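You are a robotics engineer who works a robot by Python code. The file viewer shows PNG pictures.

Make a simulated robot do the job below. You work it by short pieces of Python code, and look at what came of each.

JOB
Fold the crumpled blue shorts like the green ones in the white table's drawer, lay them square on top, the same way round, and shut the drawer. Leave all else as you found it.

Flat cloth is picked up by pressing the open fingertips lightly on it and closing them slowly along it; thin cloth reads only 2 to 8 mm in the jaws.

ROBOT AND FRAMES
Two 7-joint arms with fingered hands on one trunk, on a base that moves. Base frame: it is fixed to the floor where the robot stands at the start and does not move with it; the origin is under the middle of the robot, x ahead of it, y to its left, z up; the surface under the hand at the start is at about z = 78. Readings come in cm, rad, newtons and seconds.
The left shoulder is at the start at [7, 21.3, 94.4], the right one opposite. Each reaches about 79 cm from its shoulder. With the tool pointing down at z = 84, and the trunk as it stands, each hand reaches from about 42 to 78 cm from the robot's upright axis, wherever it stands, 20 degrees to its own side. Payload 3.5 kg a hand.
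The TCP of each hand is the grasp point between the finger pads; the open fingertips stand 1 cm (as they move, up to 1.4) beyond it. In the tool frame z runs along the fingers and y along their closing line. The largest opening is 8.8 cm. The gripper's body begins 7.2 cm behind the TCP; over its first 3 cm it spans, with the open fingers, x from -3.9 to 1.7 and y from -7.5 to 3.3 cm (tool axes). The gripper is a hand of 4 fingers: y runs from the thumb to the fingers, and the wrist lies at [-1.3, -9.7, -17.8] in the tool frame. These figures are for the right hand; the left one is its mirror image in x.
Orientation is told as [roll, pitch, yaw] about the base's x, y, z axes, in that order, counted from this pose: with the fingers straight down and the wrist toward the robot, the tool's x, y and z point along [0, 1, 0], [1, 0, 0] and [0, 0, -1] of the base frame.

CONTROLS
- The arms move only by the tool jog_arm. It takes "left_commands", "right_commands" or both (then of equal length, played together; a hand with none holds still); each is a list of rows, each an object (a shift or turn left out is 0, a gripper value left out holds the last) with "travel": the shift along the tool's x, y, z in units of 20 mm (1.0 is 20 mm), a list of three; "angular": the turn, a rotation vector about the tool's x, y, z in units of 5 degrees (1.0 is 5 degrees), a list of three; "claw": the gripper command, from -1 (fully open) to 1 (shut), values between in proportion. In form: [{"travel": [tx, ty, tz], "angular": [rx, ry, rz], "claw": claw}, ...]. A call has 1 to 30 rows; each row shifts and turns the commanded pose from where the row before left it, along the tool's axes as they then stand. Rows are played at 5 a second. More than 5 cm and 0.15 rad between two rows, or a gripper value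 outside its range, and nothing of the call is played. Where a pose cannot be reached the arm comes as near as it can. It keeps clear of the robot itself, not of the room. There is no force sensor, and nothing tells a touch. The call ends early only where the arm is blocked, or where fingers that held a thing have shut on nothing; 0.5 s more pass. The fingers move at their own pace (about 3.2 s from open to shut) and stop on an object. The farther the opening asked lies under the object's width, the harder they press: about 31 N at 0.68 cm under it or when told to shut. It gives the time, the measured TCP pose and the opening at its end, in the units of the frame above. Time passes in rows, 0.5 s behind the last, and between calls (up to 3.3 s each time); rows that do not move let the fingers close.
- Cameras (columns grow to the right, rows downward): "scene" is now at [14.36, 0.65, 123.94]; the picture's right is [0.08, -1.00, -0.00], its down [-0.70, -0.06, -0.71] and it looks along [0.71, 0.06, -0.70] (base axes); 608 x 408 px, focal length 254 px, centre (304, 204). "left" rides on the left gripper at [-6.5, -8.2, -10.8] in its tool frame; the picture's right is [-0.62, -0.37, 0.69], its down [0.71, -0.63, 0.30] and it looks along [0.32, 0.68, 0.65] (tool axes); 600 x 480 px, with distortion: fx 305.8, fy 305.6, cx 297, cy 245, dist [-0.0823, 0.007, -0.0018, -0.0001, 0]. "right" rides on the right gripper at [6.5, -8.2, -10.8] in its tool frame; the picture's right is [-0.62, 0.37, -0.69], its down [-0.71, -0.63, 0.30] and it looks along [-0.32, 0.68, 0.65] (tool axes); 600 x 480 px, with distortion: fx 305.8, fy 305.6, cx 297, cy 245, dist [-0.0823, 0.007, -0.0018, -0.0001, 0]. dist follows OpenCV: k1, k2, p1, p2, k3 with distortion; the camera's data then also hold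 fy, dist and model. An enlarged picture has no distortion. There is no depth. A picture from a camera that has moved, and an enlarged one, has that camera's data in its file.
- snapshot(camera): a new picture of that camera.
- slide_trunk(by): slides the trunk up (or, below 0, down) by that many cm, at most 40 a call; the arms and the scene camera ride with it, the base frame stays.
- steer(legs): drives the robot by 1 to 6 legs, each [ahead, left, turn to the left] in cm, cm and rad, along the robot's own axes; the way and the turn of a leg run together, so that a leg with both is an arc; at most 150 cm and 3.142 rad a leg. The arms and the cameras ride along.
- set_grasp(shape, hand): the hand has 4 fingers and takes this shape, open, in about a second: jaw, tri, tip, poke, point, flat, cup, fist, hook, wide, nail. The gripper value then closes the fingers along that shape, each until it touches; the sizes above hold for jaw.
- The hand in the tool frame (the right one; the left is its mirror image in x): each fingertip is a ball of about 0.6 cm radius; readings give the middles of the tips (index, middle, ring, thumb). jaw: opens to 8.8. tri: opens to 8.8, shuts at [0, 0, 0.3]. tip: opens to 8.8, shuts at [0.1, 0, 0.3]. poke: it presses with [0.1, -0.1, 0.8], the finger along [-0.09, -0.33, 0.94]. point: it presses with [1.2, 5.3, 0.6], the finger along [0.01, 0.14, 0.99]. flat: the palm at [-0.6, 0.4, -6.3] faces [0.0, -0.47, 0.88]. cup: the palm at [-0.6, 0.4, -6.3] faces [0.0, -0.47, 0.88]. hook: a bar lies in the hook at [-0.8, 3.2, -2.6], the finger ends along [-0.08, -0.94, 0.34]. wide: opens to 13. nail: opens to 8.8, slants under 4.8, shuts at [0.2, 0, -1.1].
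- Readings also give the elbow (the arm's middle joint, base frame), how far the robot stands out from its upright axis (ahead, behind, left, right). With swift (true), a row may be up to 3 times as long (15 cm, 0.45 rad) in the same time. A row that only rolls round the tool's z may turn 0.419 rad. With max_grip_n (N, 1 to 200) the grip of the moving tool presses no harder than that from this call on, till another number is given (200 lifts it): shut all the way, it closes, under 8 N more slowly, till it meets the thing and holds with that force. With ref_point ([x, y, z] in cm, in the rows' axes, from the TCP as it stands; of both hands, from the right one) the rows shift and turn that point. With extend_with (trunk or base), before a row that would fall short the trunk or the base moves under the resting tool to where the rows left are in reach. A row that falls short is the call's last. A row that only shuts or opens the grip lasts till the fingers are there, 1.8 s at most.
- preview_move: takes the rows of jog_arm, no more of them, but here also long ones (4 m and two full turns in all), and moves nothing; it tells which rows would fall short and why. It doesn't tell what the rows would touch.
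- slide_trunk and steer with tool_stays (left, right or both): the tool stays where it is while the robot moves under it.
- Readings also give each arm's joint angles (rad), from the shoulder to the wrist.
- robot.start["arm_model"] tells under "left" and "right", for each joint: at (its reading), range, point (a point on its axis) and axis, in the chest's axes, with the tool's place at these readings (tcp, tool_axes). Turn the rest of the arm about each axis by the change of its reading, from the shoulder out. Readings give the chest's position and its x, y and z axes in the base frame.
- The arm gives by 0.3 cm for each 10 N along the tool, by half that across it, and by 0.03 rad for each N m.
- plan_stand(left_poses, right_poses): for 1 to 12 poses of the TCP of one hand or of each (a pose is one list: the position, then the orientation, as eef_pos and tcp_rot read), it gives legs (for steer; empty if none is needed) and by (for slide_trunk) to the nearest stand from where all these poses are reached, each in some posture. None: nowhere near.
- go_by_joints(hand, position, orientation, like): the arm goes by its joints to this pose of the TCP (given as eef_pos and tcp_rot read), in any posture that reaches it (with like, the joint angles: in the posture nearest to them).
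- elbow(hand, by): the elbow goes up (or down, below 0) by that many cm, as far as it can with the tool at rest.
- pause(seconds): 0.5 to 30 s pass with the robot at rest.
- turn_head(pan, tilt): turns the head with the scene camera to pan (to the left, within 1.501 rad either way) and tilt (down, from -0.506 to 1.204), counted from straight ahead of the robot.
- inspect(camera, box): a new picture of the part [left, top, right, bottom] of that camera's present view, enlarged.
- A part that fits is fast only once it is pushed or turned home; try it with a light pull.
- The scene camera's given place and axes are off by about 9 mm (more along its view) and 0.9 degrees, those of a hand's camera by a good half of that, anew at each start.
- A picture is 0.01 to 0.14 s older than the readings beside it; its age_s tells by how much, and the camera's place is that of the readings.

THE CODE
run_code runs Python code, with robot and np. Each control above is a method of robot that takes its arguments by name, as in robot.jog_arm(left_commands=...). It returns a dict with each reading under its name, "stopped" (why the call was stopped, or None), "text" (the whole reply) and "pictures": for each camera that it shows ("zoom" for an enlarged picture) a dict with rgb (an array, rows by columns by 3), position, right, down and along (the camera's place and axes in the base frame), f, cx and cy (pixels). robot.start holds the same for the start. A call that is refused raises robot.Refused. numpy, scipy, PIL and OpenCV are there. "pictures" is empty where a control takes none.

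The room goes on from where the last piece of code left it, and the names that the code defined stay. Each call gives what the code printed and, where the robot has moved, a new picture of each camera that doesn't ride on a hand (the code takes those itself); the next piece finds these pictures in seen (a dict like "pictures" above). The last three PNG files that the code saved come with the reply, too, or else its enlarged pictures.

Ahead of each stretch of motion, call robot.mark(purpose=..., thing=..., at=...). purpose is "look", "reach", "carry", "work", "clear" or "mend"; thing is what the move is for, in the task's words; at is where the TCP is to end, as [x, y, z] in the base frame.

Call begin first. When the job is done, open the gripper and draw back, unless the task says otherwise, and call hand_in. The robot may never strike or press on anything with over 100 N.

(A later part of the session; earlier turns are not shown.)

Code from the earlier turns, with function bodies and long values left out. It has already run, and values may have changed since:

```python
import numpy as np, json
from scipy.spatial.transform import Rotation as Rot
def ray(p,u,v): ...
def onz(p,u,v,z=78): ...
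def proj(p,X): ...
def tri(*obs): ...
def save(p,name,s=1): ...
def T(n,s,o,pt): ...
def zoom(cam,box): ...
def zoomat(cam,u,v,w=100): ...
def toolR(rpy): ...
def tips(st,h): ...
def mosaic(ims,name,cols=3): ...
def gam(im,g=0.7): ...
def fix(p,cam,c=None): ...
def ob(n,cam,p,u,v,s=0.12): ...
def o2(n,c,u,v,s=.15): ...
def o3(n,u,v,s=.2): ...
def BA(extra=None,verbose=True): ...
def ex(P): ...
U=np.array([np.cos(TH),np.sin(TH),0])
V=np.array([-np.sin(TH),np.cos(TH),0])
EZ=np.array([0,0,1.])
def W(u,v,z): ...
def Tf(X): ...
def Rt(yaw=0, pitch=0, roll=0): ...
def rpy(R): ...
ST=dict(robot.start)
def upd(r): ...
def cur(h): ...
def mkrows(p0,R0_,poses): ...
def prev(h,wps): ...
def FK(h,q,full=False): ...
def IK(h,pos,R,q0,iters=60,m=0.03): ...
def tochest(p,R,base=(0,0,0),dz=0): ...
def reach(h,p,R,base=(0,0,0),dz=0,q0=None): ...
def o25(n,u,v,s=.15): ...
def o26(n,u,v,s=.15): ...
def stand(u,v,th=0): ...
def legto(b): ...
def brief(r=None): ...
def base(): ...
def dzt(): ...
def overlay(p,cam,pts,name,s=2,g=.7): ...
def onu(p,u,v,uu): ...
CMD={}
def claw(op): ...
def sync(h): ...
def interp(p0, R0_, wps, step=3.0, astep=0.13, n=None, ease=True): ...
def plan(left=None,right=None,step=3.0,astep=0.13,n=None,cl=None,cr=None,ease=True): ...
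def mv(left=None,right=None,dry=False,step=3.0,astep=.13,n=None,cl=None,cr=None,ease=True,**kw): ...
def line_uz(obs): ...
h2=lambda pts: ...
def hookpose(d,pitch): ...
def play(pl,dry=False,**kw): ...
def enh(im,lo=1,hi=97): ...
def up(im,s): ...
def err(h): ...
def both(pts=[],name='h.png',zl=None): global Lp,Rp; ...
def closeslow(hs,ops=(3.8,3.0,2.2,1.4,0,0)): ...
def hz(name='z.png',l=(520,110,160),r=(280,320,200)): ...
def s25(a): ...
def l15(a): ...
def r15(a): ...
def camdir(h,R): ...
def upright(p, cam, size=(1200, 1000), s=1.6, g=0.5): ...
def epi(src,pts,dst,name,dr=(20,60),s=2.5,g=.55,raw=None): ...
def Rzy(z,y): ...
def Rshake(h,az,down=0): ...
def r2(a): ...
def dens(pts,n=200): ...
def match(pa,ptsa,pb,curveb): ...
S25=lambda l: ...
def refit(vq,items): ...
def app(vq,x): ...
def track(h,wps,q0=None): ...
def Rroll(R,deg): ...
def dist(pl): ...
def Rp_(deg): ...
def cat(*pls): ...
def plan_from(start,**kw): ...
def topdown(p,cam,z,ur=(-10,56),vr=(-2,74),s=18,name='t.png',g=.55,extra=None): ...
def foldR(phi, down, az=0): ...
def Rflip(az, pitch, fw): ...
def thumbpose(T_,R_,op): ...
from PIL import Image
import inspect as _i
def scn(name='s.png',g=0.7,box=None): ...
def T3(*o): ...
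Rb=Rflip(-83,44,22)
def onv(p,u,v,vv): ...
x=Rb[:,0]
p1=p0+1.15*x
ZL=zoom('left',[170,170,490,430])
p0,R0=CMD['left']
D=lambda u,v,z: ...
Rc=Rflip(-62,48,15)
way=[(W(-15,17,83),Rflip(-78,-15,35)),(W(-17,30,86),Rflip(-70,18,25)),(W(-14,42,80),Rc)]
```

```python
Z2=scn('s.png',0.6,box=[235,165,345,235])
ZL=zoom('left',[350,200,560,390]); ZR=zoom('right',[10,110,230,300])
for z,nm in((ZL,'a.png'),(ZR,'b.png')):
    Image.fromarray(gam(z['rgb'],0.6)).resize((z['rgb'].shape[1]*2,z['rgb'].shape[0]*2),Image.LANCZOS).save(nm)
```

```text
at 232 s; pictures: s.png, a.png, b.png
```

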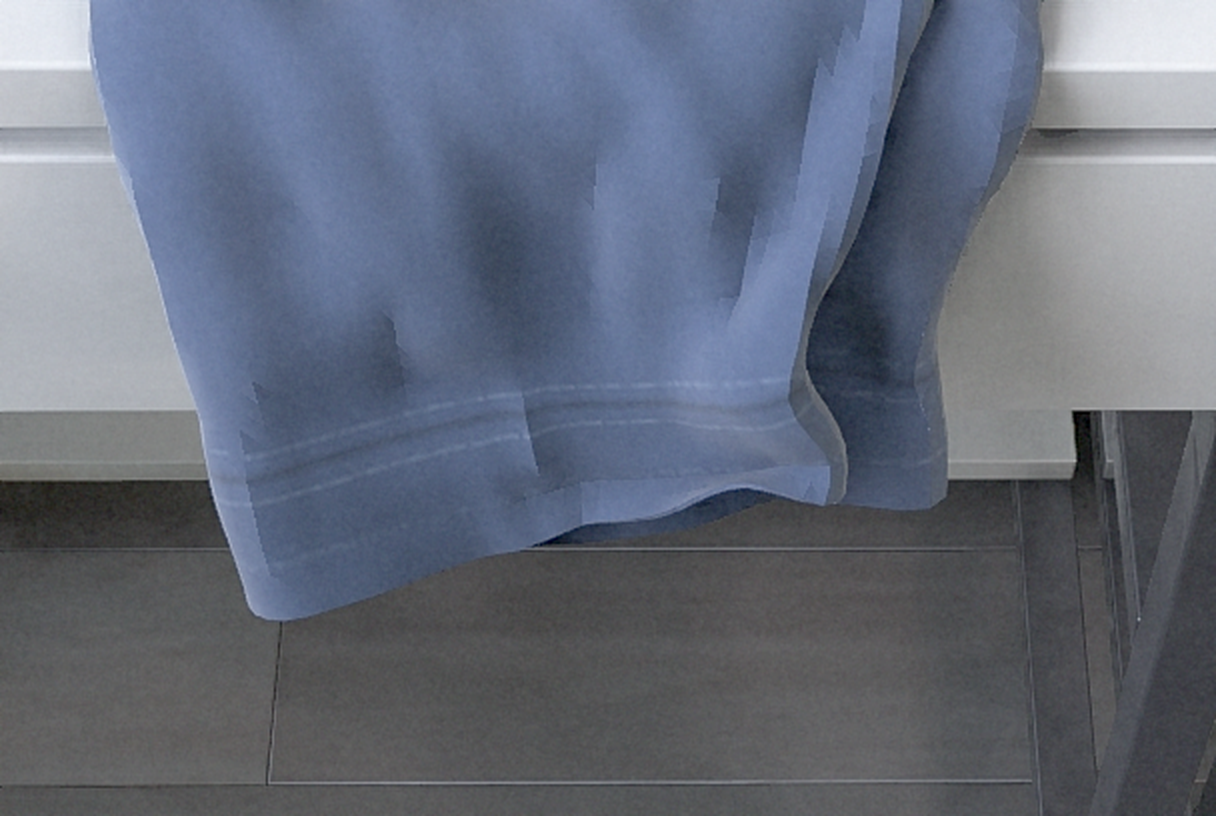

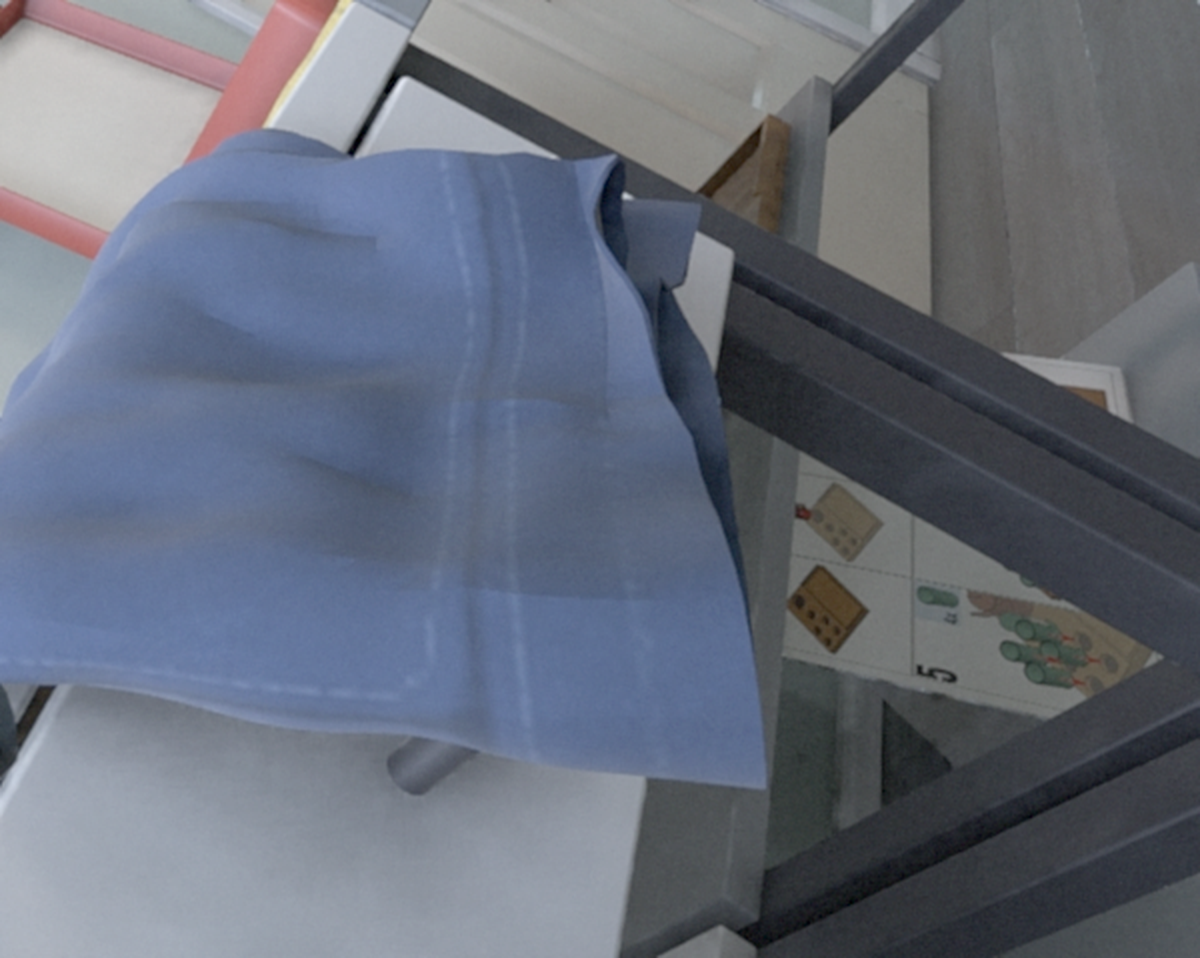

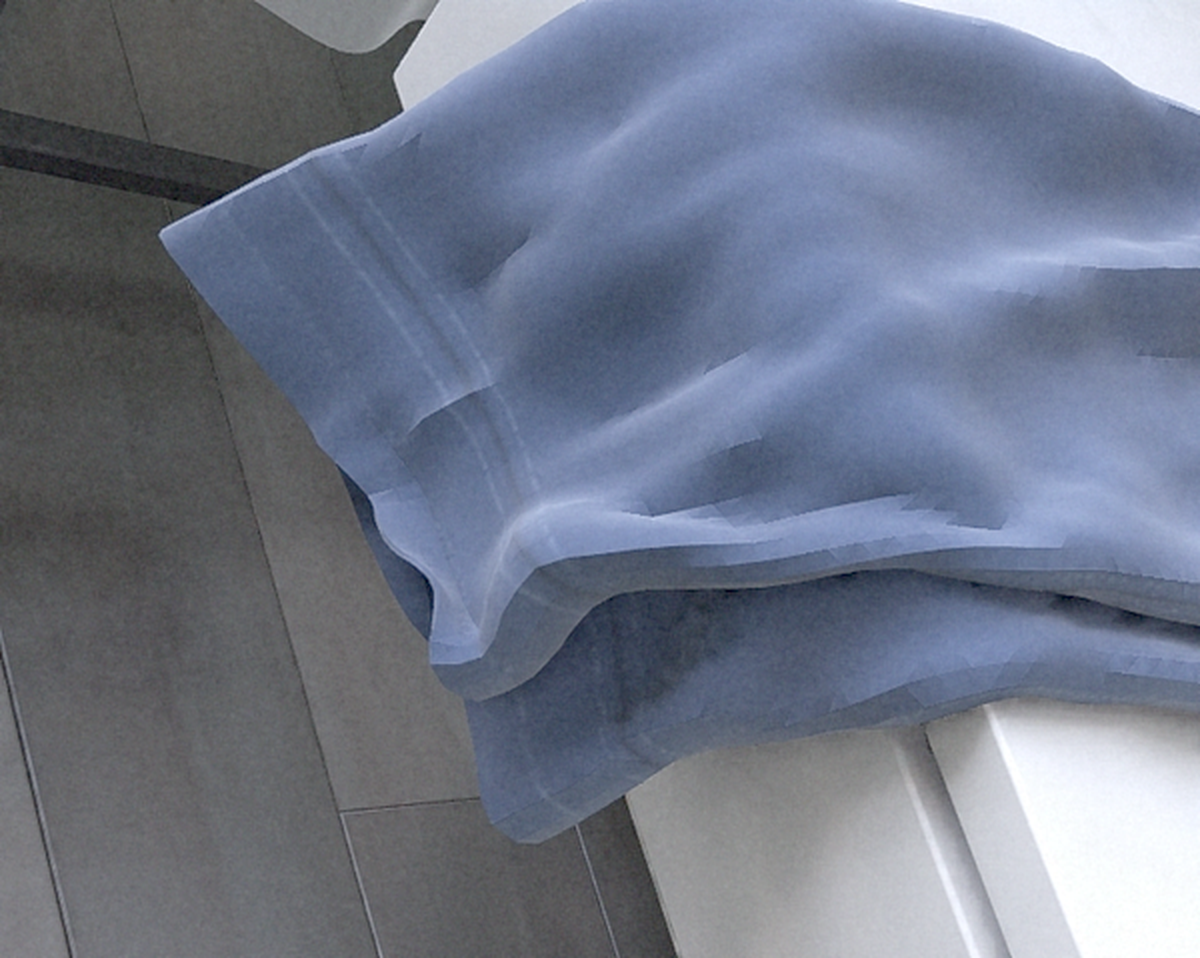

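```python
z2=fix(Z2,'scene');zl=fix(ZL,'left');zr=fix(ZR,'right')
print('centre low',T3((z2,262,615),(zr,162,235)),T3((z2,252,608),(zl,765,785)))
print('centre band seam',T3((z2,215,480),(zr,312,160)),T3((z2,212,482),(zl,490,745)))
print('notch',T3((z2,523,395),(zr,492,385)),T3((z2,523,395),(zl,460,395)))
print('C1',T3((z2,826,503),(zr,432,662)),T3((z2,826,503),(zl,612,158)))
print('C1 seam',T3((z2,790,398),(zr,535,570)))
print('C2',T3((z2,932,508),(zr,497,828)),T3((z2,932,508),(zl,700,205)))
print('C2 seam',T3((z2,917,385),(zr,625,738)))
print('post',Tf(onu(zl,410/2,768/2,-1.2)))
Sx=robot.snapshot(camera='scene')['pictures']['scene']
Sz=zoom('scene',[200,60,400,220])
topdown(Sz,'scene',80,ur=(-6,44),vr=(2,46),s=20)
```

```text
centre low (array([-9.2, 31.1, 66. ]), array([0.09, 0.09])) (array([-8.3, 31.7, 66.2]), array([0.68, 0.68]))
centre band seam (array([-6.7, 32.2, 68.8]), array([0.05, 0.05])) (array([-6.5, 32.5, 69.6]), array([0.69, 0.69]))
notch (array([-5.1, 24.1, 70.6]), array([0.02, 0.02])) (array([-5.6, 24.2, 71.9]), array([0.38, 0.38]))
C1 (array([-8.1, 16.2, 70. ]), array([0., 0.])) (array([-8.2, 16.5, 71.2]), array([0.54, 0.54]))
C1 seam (array([-6.7, 17.2, 72.8]), array([0.04, 0.04]))
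C2 (array([-6.1, 13.2, 66.7]), array([0.02, 0.02])) (array([-6.6, 13.5, 68.3]), array([0.53, 0.53]))
C2 seam (array([-4.6, 13.8, 70.4]), array([0.04, 0.04]))
post [-1.2  30.39 69.39]
at 232 s; pictures: t.png
```

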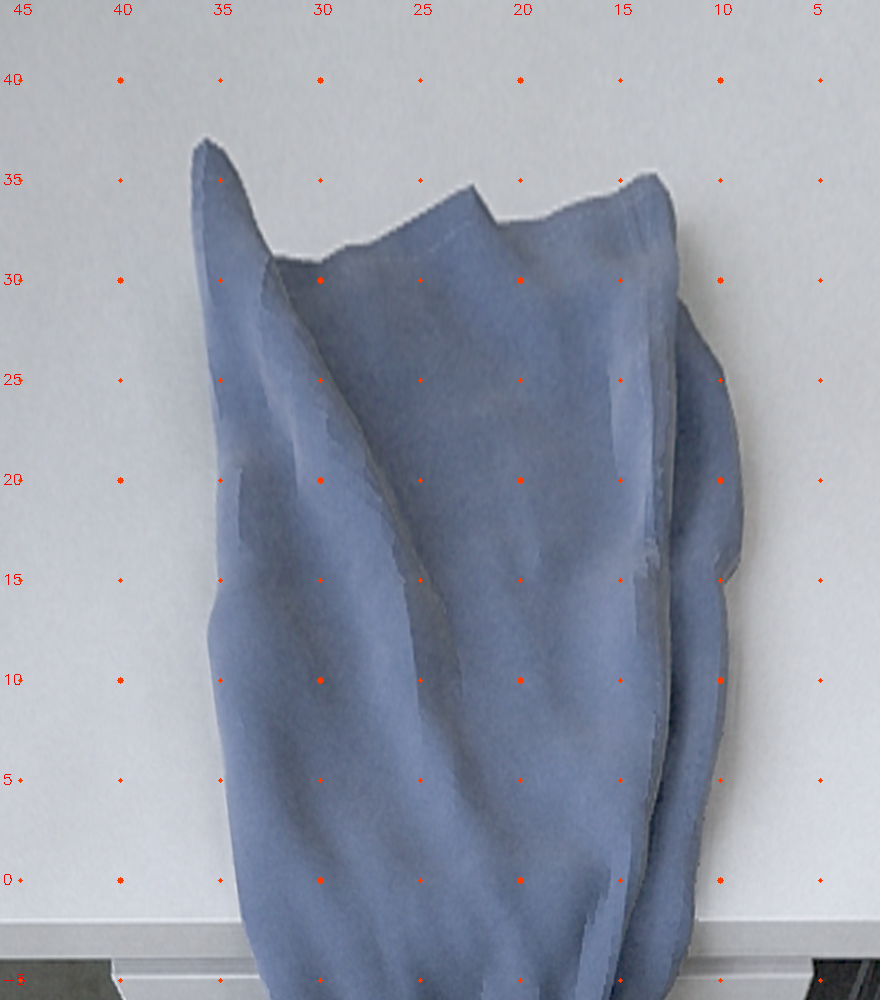

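```python
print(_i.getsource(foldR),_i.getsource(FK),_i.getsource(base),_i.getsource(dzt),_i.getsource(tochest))
TB=np.array([U,V,EZ])
def show(h,p,R,b=None,dz=None,q0=None):
    b=base() if b is None else b; dz=dzt() if dz is None else dz
    q,e=reach(h,p,R,b,dz,q0)
    sg=1 if h=='left' else -1
    wr=p+R@np.array([1.3*sg,-9.7,-17.8]); cam=p+R@np.array([-6.5*sg,-8.2,-10.8])
    print(h,Tf(p).round(1),'q',q.round(2),'e',round(e,2),'wrist',Tf(wr).round(1),'cam',Tf(cam).round(1),'y',(TB@R[:,1]).round(2))
    return q
for az,pi,fw in [(-60,50,30),(-60,58,25),(-60,55,15),(-70,55,25),(-50,55,15),(-45,60,10)]:
    print(az,pi,fw,end=' ');show('left',W(-8,28,68),Rflip(az,pi,fw))
for az,pi,fw in [(60,50,20),(60,45,10),(50,50,10)]:
    print(az,pi,fw,end=' ');show('right',W(-10,18,73),Rflip(az,pi,fw))
print({k:v for k,v in ST.items() if 'elbow' in k})
```

```text
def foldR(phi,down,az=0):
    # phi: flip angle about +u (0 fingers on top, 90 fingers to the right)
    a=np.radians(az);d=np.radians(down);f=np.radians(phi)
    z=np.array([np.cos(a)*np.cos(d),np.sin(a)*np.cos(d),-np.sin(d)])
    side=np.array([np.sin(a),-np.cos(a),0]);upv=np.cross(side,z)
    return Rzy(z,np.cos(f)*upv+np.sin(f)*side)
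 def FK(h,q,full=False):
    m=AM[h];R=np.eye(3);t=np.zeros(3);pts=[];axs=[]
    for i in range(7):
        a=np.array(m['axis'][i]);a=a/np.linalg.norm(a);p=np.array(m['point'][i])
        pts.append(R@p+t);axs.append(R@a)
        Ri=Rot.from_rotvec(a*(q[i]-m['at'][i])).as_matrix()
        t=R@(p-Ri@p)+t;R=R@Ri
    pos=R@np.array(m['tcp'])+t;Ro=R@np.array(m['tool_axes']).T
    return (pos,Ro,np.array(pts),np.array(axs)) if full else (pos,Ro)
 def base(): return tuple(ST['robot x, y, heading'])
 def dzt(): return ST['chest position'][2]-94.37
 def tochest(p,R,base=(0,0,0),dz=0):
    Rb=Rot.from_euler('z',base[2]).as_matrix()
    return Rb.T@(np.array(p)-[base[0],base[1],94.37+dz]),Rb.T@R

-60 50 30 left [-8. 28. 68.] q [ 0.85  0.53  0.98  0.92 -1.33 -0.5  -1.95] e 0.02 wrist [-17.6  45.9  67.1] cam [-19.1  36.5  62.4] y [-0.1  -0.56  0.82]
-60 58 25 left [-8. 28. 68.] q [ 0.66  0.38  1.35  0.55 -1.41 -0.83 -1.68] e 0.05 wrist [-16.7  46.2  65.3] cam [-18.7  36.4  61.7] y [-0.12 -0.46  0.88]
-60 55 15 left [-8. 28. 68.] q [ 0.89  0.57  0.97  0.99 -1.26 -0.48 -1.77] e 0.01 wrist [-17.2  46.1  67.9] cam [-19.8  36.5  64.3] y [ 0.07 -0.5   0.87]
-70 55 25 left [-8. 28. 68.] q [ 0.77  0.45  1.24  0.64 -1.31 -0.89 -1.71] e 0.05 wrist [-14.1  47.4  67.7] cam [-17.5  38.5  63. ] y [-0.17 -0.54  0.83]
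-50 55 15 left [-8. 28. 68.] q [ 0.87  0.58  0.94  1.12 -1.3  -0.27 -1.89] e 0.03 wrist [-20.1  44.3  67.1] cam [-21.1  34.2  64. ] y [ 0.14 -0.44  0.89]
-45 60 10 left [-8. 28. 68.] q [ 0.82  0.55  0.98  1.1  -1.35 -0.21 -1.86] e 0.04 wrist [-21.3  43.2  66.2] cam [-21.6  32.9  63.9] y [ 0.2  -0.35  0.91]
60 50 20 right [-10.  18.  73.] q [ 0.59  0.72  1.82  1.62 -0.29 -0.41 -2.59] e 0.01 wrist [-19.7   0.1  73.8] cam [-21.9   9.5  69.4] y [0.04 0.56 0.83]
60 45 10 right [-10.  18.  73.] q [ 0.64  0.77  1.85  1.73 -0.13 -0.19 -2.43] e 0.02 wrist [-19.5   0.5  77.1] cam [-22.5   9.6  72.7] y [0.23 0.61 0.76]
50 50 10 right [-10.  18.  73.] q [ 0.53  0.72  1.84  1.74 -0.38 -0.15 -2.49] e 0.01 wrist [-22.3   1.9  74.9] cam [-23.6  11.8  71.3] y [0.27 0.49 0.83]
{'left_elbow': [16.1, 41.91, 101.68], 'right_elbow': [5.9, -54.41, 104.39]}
at 232 s; pictures: none, as the robot has not moved
```

```python
RL=Rflip(-70,48,29)
RR=Rflip(58,48,18)
print((TB@RL).T.round(2))
pl_,_,_=thumbpose(W(-6.3,35.8,66.0),RL,6.0)
pl2,_,_=thumbpose(W(-6.0,29.8,65.9),RL,6.0)
show('left',pl_,RL);q=show('left',pl2,RL)
wl=[(W(-11,39,74),Rflip(-66,48,22)),(pl_,RL)]
wr=[(W(-15,2,85),Rflip(46,32,9)),(W(-16,7,76),RR)]
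print(mv(left=wl,right=wr,dry=True))
print(mv(left=wl+[(pl2,RL)],dry=True))
p,R,pts,ax=FK('left',q,True)
b=base();Rb_=Rot.from_euler('z',b[2]).as_matrix()
print(Tf(np.array([Rb_@x+[b[0],b[1],94.37+dzt()] for x in pts])).round(1))
```

```text
[[ 0.82  0.34  0.46]
 [-0.16 -0.63  0.76]
 [ 0.55 -0.7  -0.46]]
left [-7.1 33.8 68.9] q [ 0.89  0.61  1.07  0.78 -1.29 -0.8  -1.77] e 0.03 wrist [-14.2  52.7  70.3] cam [-17.   44.2  64.7] y [-0.16 -0.63  0.76]
left [-6.8 27.8 68.8] q [ 0.98  0.55  0.93  0.94 -1.2  -0.62 -1.92] e 0.01 wrist [-13.9  46.7  70.2] cam [-16.7  38.2  64.6] y [-0.16 -0.63  0.76]
every row is in reach
every row is in reach
[[-52.2  33.5 104.2]
 [-52.2  40.2 104.2]
 [-45.9  44.8 100. ]
 [-31.1  53.7  88.2]
 [-19.8  50.7  69.2]
 [-13.9  46.7  70.2]
 [-12.   41.6  70.7]]
at 232 s; pictures: scene
```

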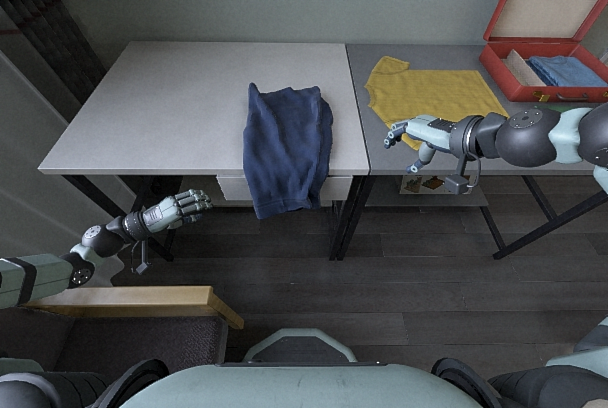

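```python
robot.mark(purpose='reach',thing='blue shorts, waistband',at=list(map(float,pl2)))
mv(left=wl,right=wr,step=3.0,cl=claw(6.0),cr=claw(6.0)); brief()
print(Tf(tips(ST,'left')))
both()
ZL=zoom('left',[220,200,520,440])
pts=[W(-6.3,35.8,66),W(-6.2,33,66),W(-6.0,31.5,65.9),W(-6.0,29.8,65.9)]
pts2=[W(-9.2,31.1,66),W(-6.7,32.2,68.8),W(-1.2,29.7,68.6)]
im=overlay(ZL,'left',pts+pts2,'a.png',2,0.55)
print(proj(fix(ZL,'left'),pts+pts2)*2)
S=scn(box=[200,150,360,250])
```

```text
left [-7.04 33.65 68.87] rot [  44.7  -49.6 -104.5] open 5.98 q [ 0.9   0.67  1.1   0.9  -1.21 -0.81 -1.88]
right [-16.05   6.97  76.12] rot [-27.4 -54.7  79.5] open 5.96 q [ 0.62  1.17  1.62  1.96 -0.52 -0.43 -2.47]
base [-58.95  18.86] -0.1 chest z 104.16 t 235.3 stopped None
[[-7.78 31.01 71.24]
 [-6.66 31.46 71.95]
 [-5.69 32.1  72.74]
 [-6.27 35.68 65.89]]
[[442.85 646.61]
 [523.32 486.71]
 [561.95 430.06]
 [594.93 361.58]
 [612.86 225.59]
 [358.99 344.07]
 [397.22 503.4 ]]
at 235 s; pictures: scene, h.png, a.png, s.png
```

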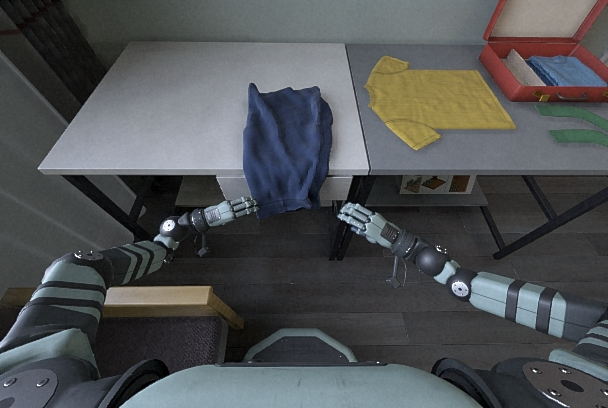

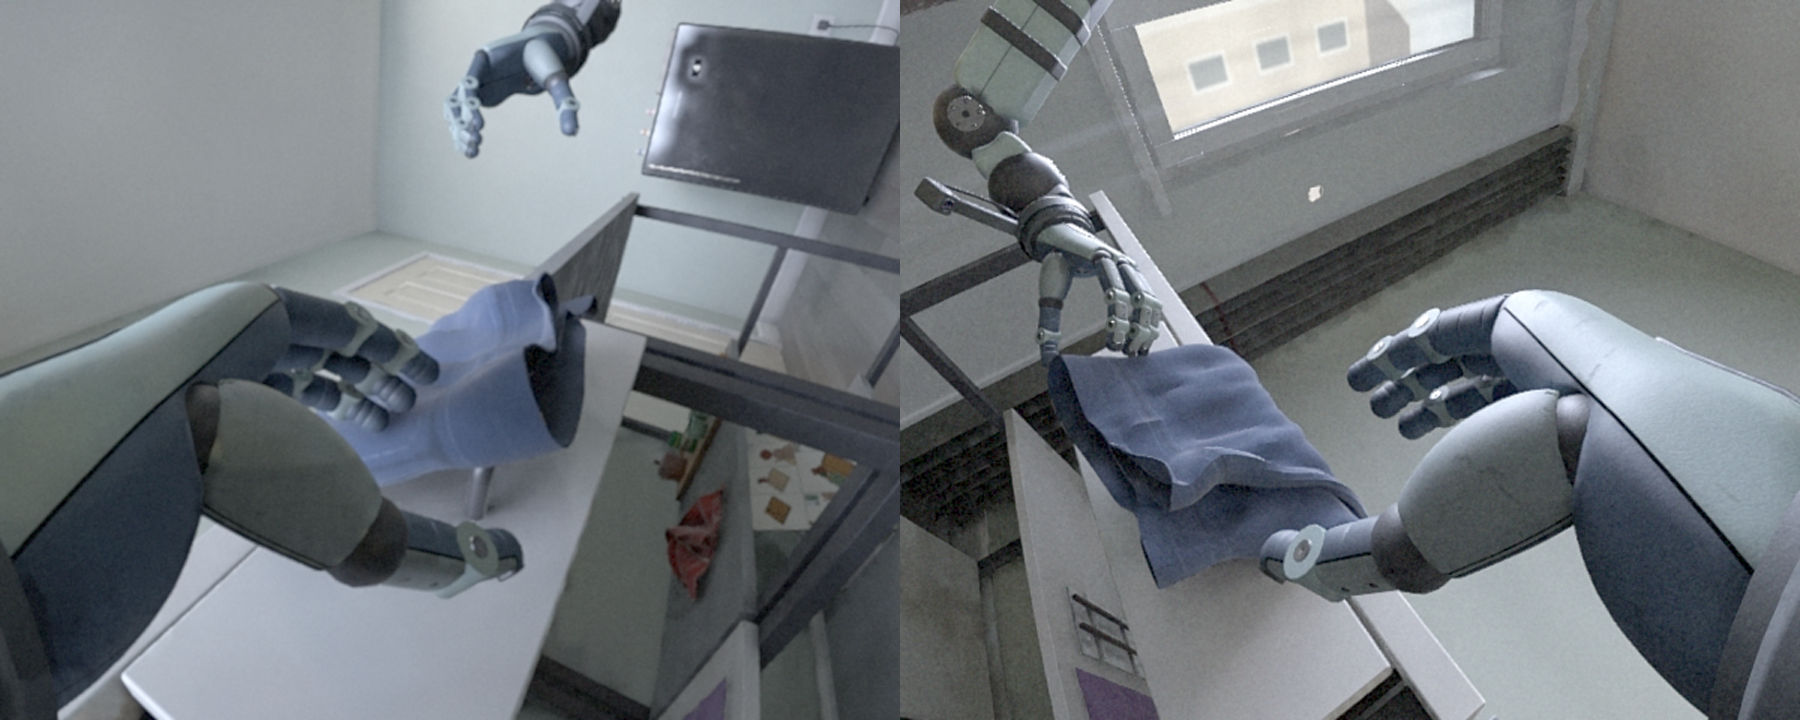

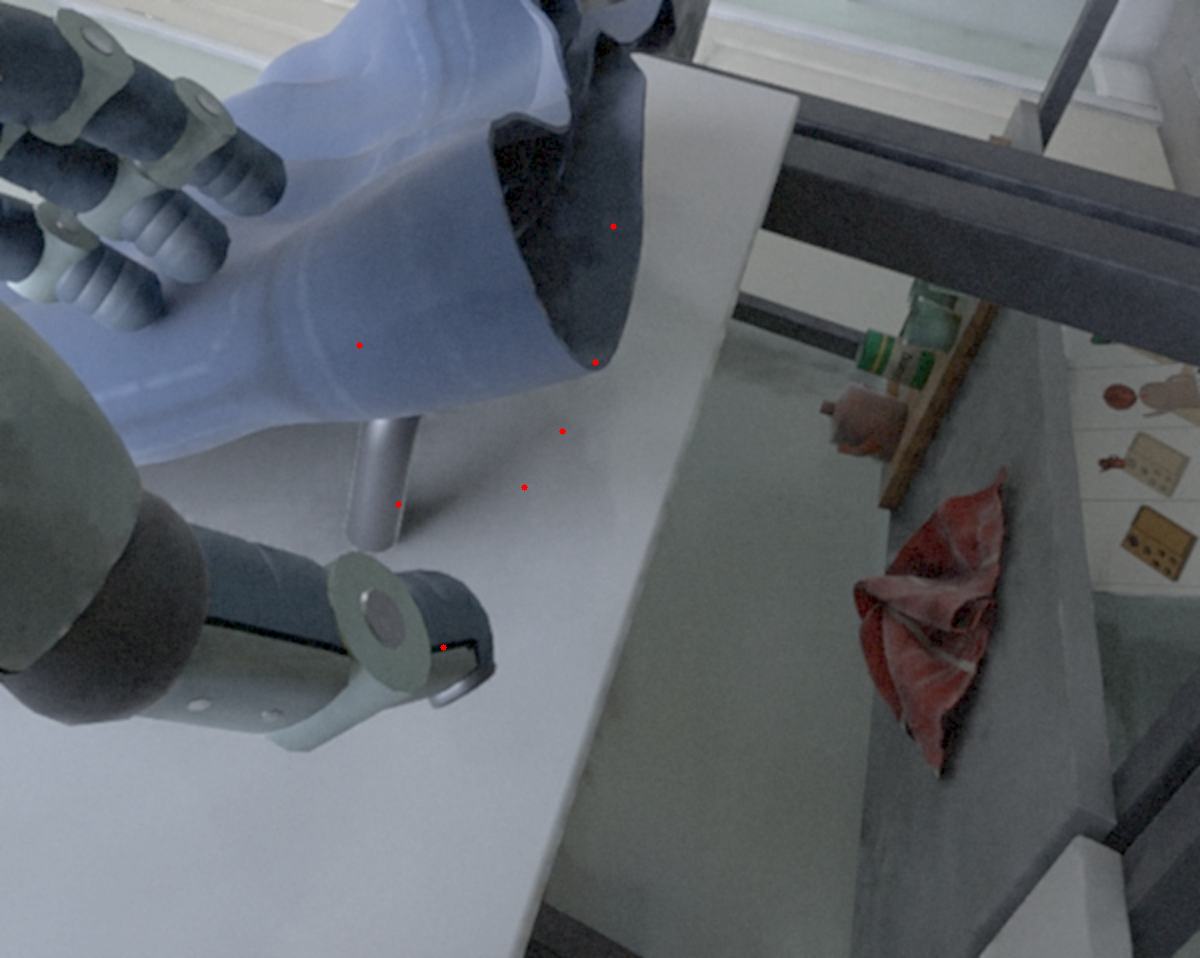

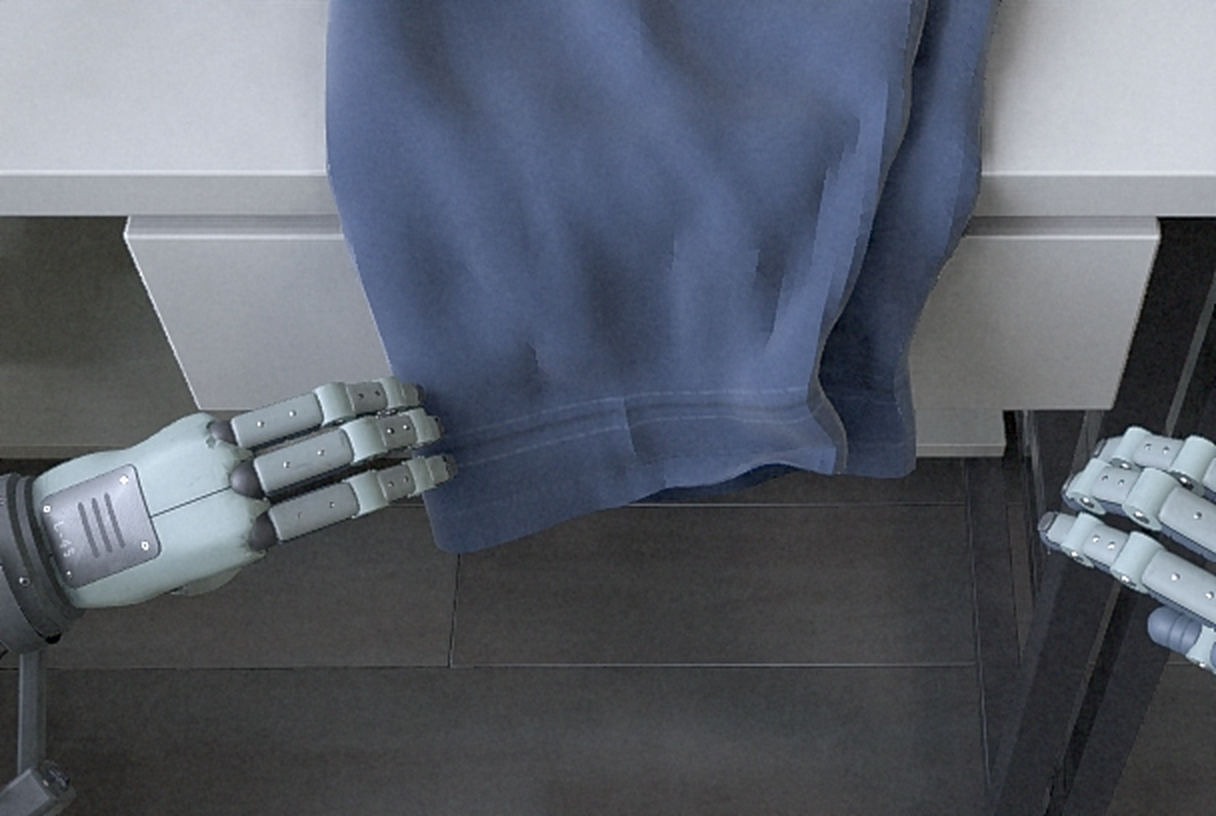

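```python
zl=fix(ZL,'left')
for px,vv in [((595,368),31.8),((595,368),32.5),((420,414),32.5),((300,425),33),((630,300),29.5),((642,200),26),((374,535),30.2),((530,290),30)]:
    print(px,Tf(onv(zl,px[0]/2,px[1]/2,vv)).round(2))
ZR=zoom('right',[70,200,330,410]); Image.fromarray(gam(ZR['rgb'],0.55)).resize((1200,958),Image.LANCZOS).save('b.png')
```

```text
(595, 368) [-7.48 31.8  65.67]
(595, 368) [-8.04 32.5  65.59]
(420, 414) [-6.2  32.5  67.66]
(300, 425) [-5.58 33.   69.22]
(630, 300) [-7.08 29.5  65.69]
(642, 200) [-6.73 26.   66.27]
(374, 535) [-0.73 30.2  68.78]
(530, 290) [-6.99 30.   67.05]
at 235 s; pictures: b.png
```

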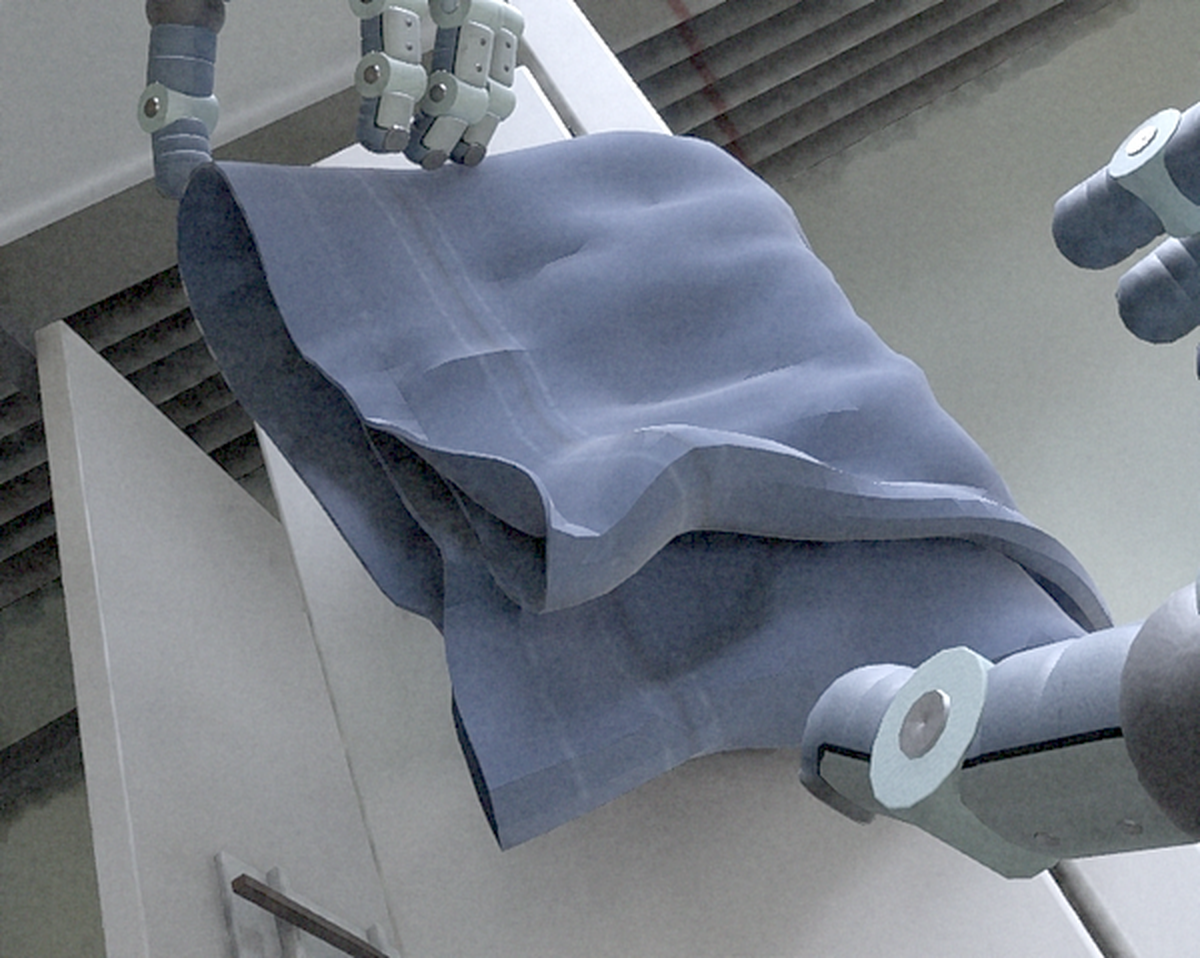

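```python
RL2=Rflip(-68,52,24)
seq=[thumbpose(W(-5.7,33.5,65.9),RL,6.0),thumbpose(W(-5.25,31.2,65.9),RL,6.0),thumbpose(W(-5.2,29.8,66.2),RL,6.0),
     thumbpose(W(-5.7,29.5,67.0),RL,5.8),thumbpose(W(-6.5,29.4,68.2),Rflip(-69,50,26.5),5.0),thumbpose(W(-7.3,29.4,69.4),RL2,4.0)]
print(play({'left':seq},dry=True))
play({'left':seq}); brief()
print(Tf(tips(ST,'left')))
ZL=zoom('left',[170,170,490,430]); Image.fromarray(gam(ZL['rgb'],.55)).resize((1000,800)).save('a.png')
ZR=zoom('right',[70,170,330,410]); Image.fromarray(gam(ZR['rgb'],0.55)).resize((1200,958),Image.LANCZOS).save('b.png')
S=scn(box=[200,150,360,250])
```

```text
every row is in reach
left [-7.72 28.03 71.62] rot [  40.5  -54.5 -101.1] open 4.09 q [ 1.05  0.66  0.93  1.18 -1.15 -0.59 -1.95]
right [-16.05   6.95  76.1 ] rot [-27.3 -54.7  79.5] open 5.96 q [ 0.62  1.17  1.62  1.96 -0.52 -0.43 -2.47]
base [-58.95  18.86] -0.1 chest z 104.16 t 237.1 stopped None
[[-8.28 26.16 73.35]
 [-7.08 26.55 74.13]
 [-6.02 27.48 74.57]
 [-7.32 29.32 69.42]]
at 238 s; pictures: scene, a.png, b.png, s.png
```

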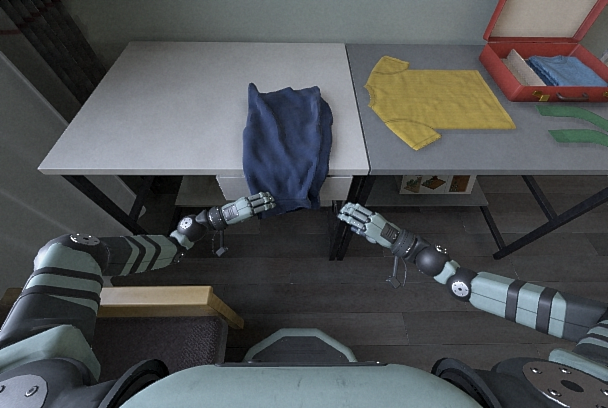

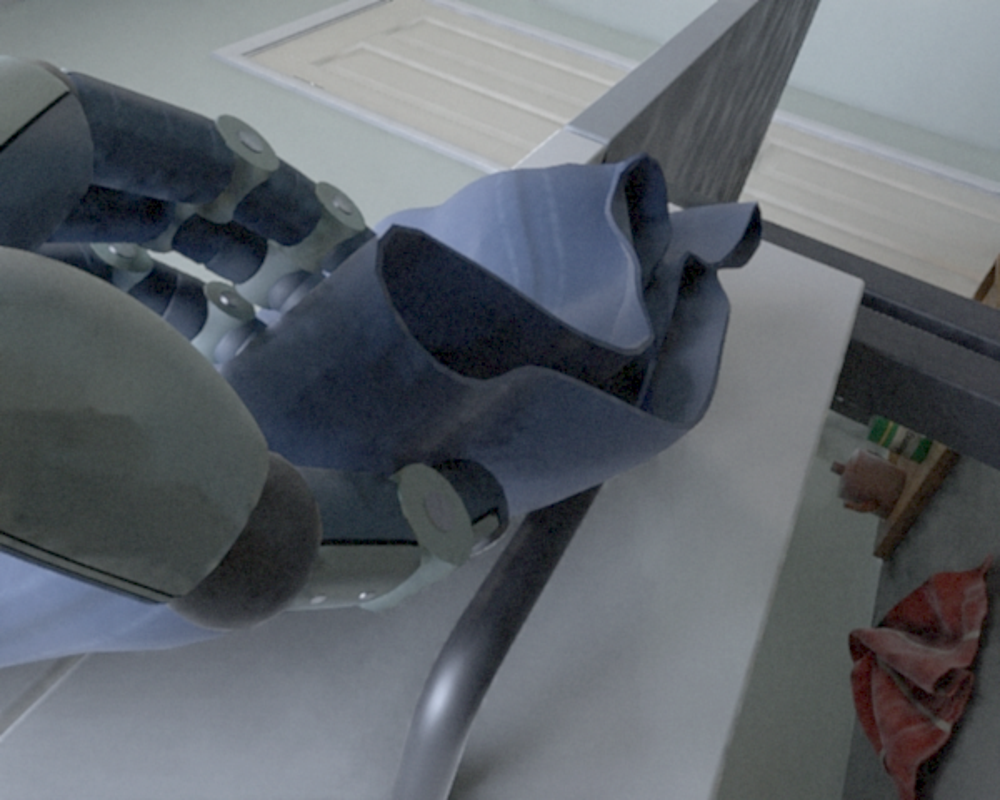

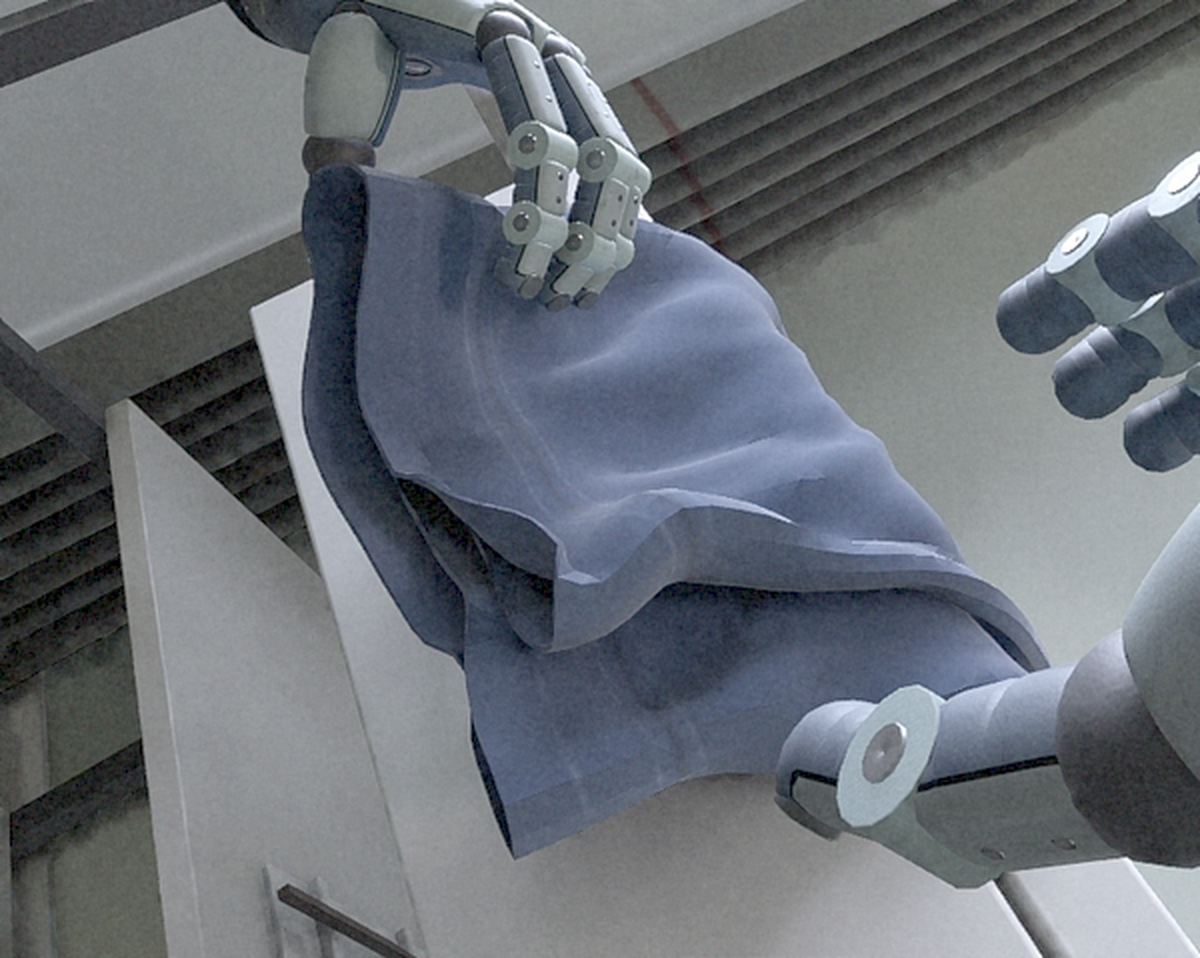

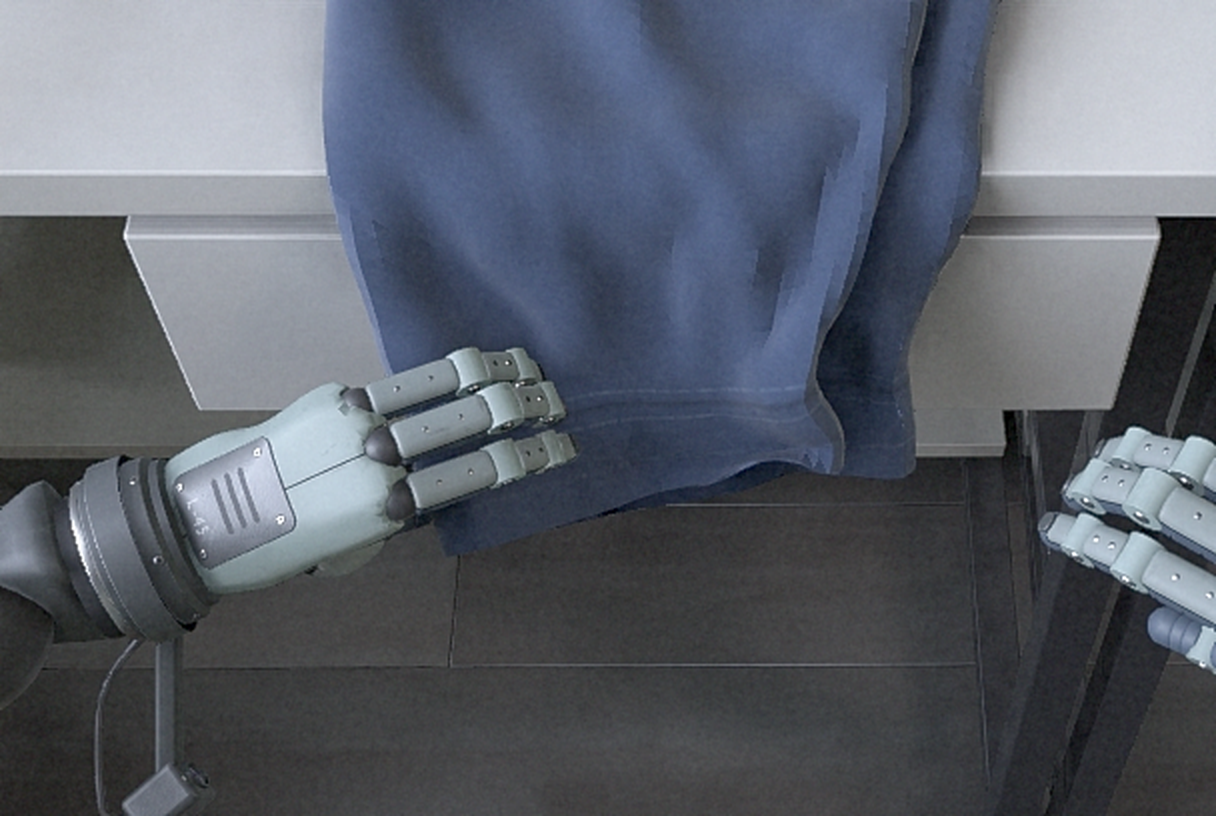

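```python
p0,_=CMD['left']
p1=p0+D(-0.2,0.9,0.0)
play({'left':[(p0+D(-0.1,0.5,0),RL2,claw(3.2)),(p1,RL2,claw(2.4)),(p1,RL2,claw(1.5)),(p1,RL2,1.0),(p1,RL2,1.0)]},max_grip_n=15); brief()
RL3=Rflip(-62,55,6)
robot.mark(purpose='work',thing='blue shorts: lift the waistband',at=list(map(float,W(-12.3,30.5,78))))
mv(left=[(W(-10.5,29.8,74.6),Rflip(-65,54,15)),(W(-12.3,30.5,78),RL3)],step=2.0); brief()
ZL=zoom('left',[170,100,560,430]); Image.fromarray(gam(ZL['rgb'],.55)).resize((1200,958)).save('a.png')
ZR=zoom('right',[50,120,370,420]); Image.fromarray(gam(ZR['rgb'],0.55)).resize((1200,958),Image.LANCZOS).save('b.png')
S=scn(box=[200,150,360,250])
```

```text
left [-7.96 28.89 71.6 ] rot [  40.6  -54.5 -101.1] open 1.09 q [ 1.05  0.68  0.93  1.17 -1.17 -0.61 -1.94]
right [-16.05   6.96  76.11] rot [-27.3 -54.7  79.5] open 5.96 q [ 0.62  1.17  1.62  1.96 -0.52 -0.43 -2.47]
base [-58.95  18.86] -0.1 chest z 104.16 t 240.0 stopped None
left [-12.3   30.34  77.97] rot [ 10.1 -57.4 -70.8] open 0.8 q [ 1.37  0.96  0.72  1.77 -0.97 -0.39 -1.94]
right [-16.05   6.97  76.11] rot [-27.3 -54.7  79.5] open 5.96 q [ 0.62  1.17  1.62  1.96 -0.52 -0.43 -2.47]
base [-58.95  18.86] -0.1 chest z 104.15 t 241.4 stopped None
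at 242 s; pictures: scene, a.png, b.png, s.png
```

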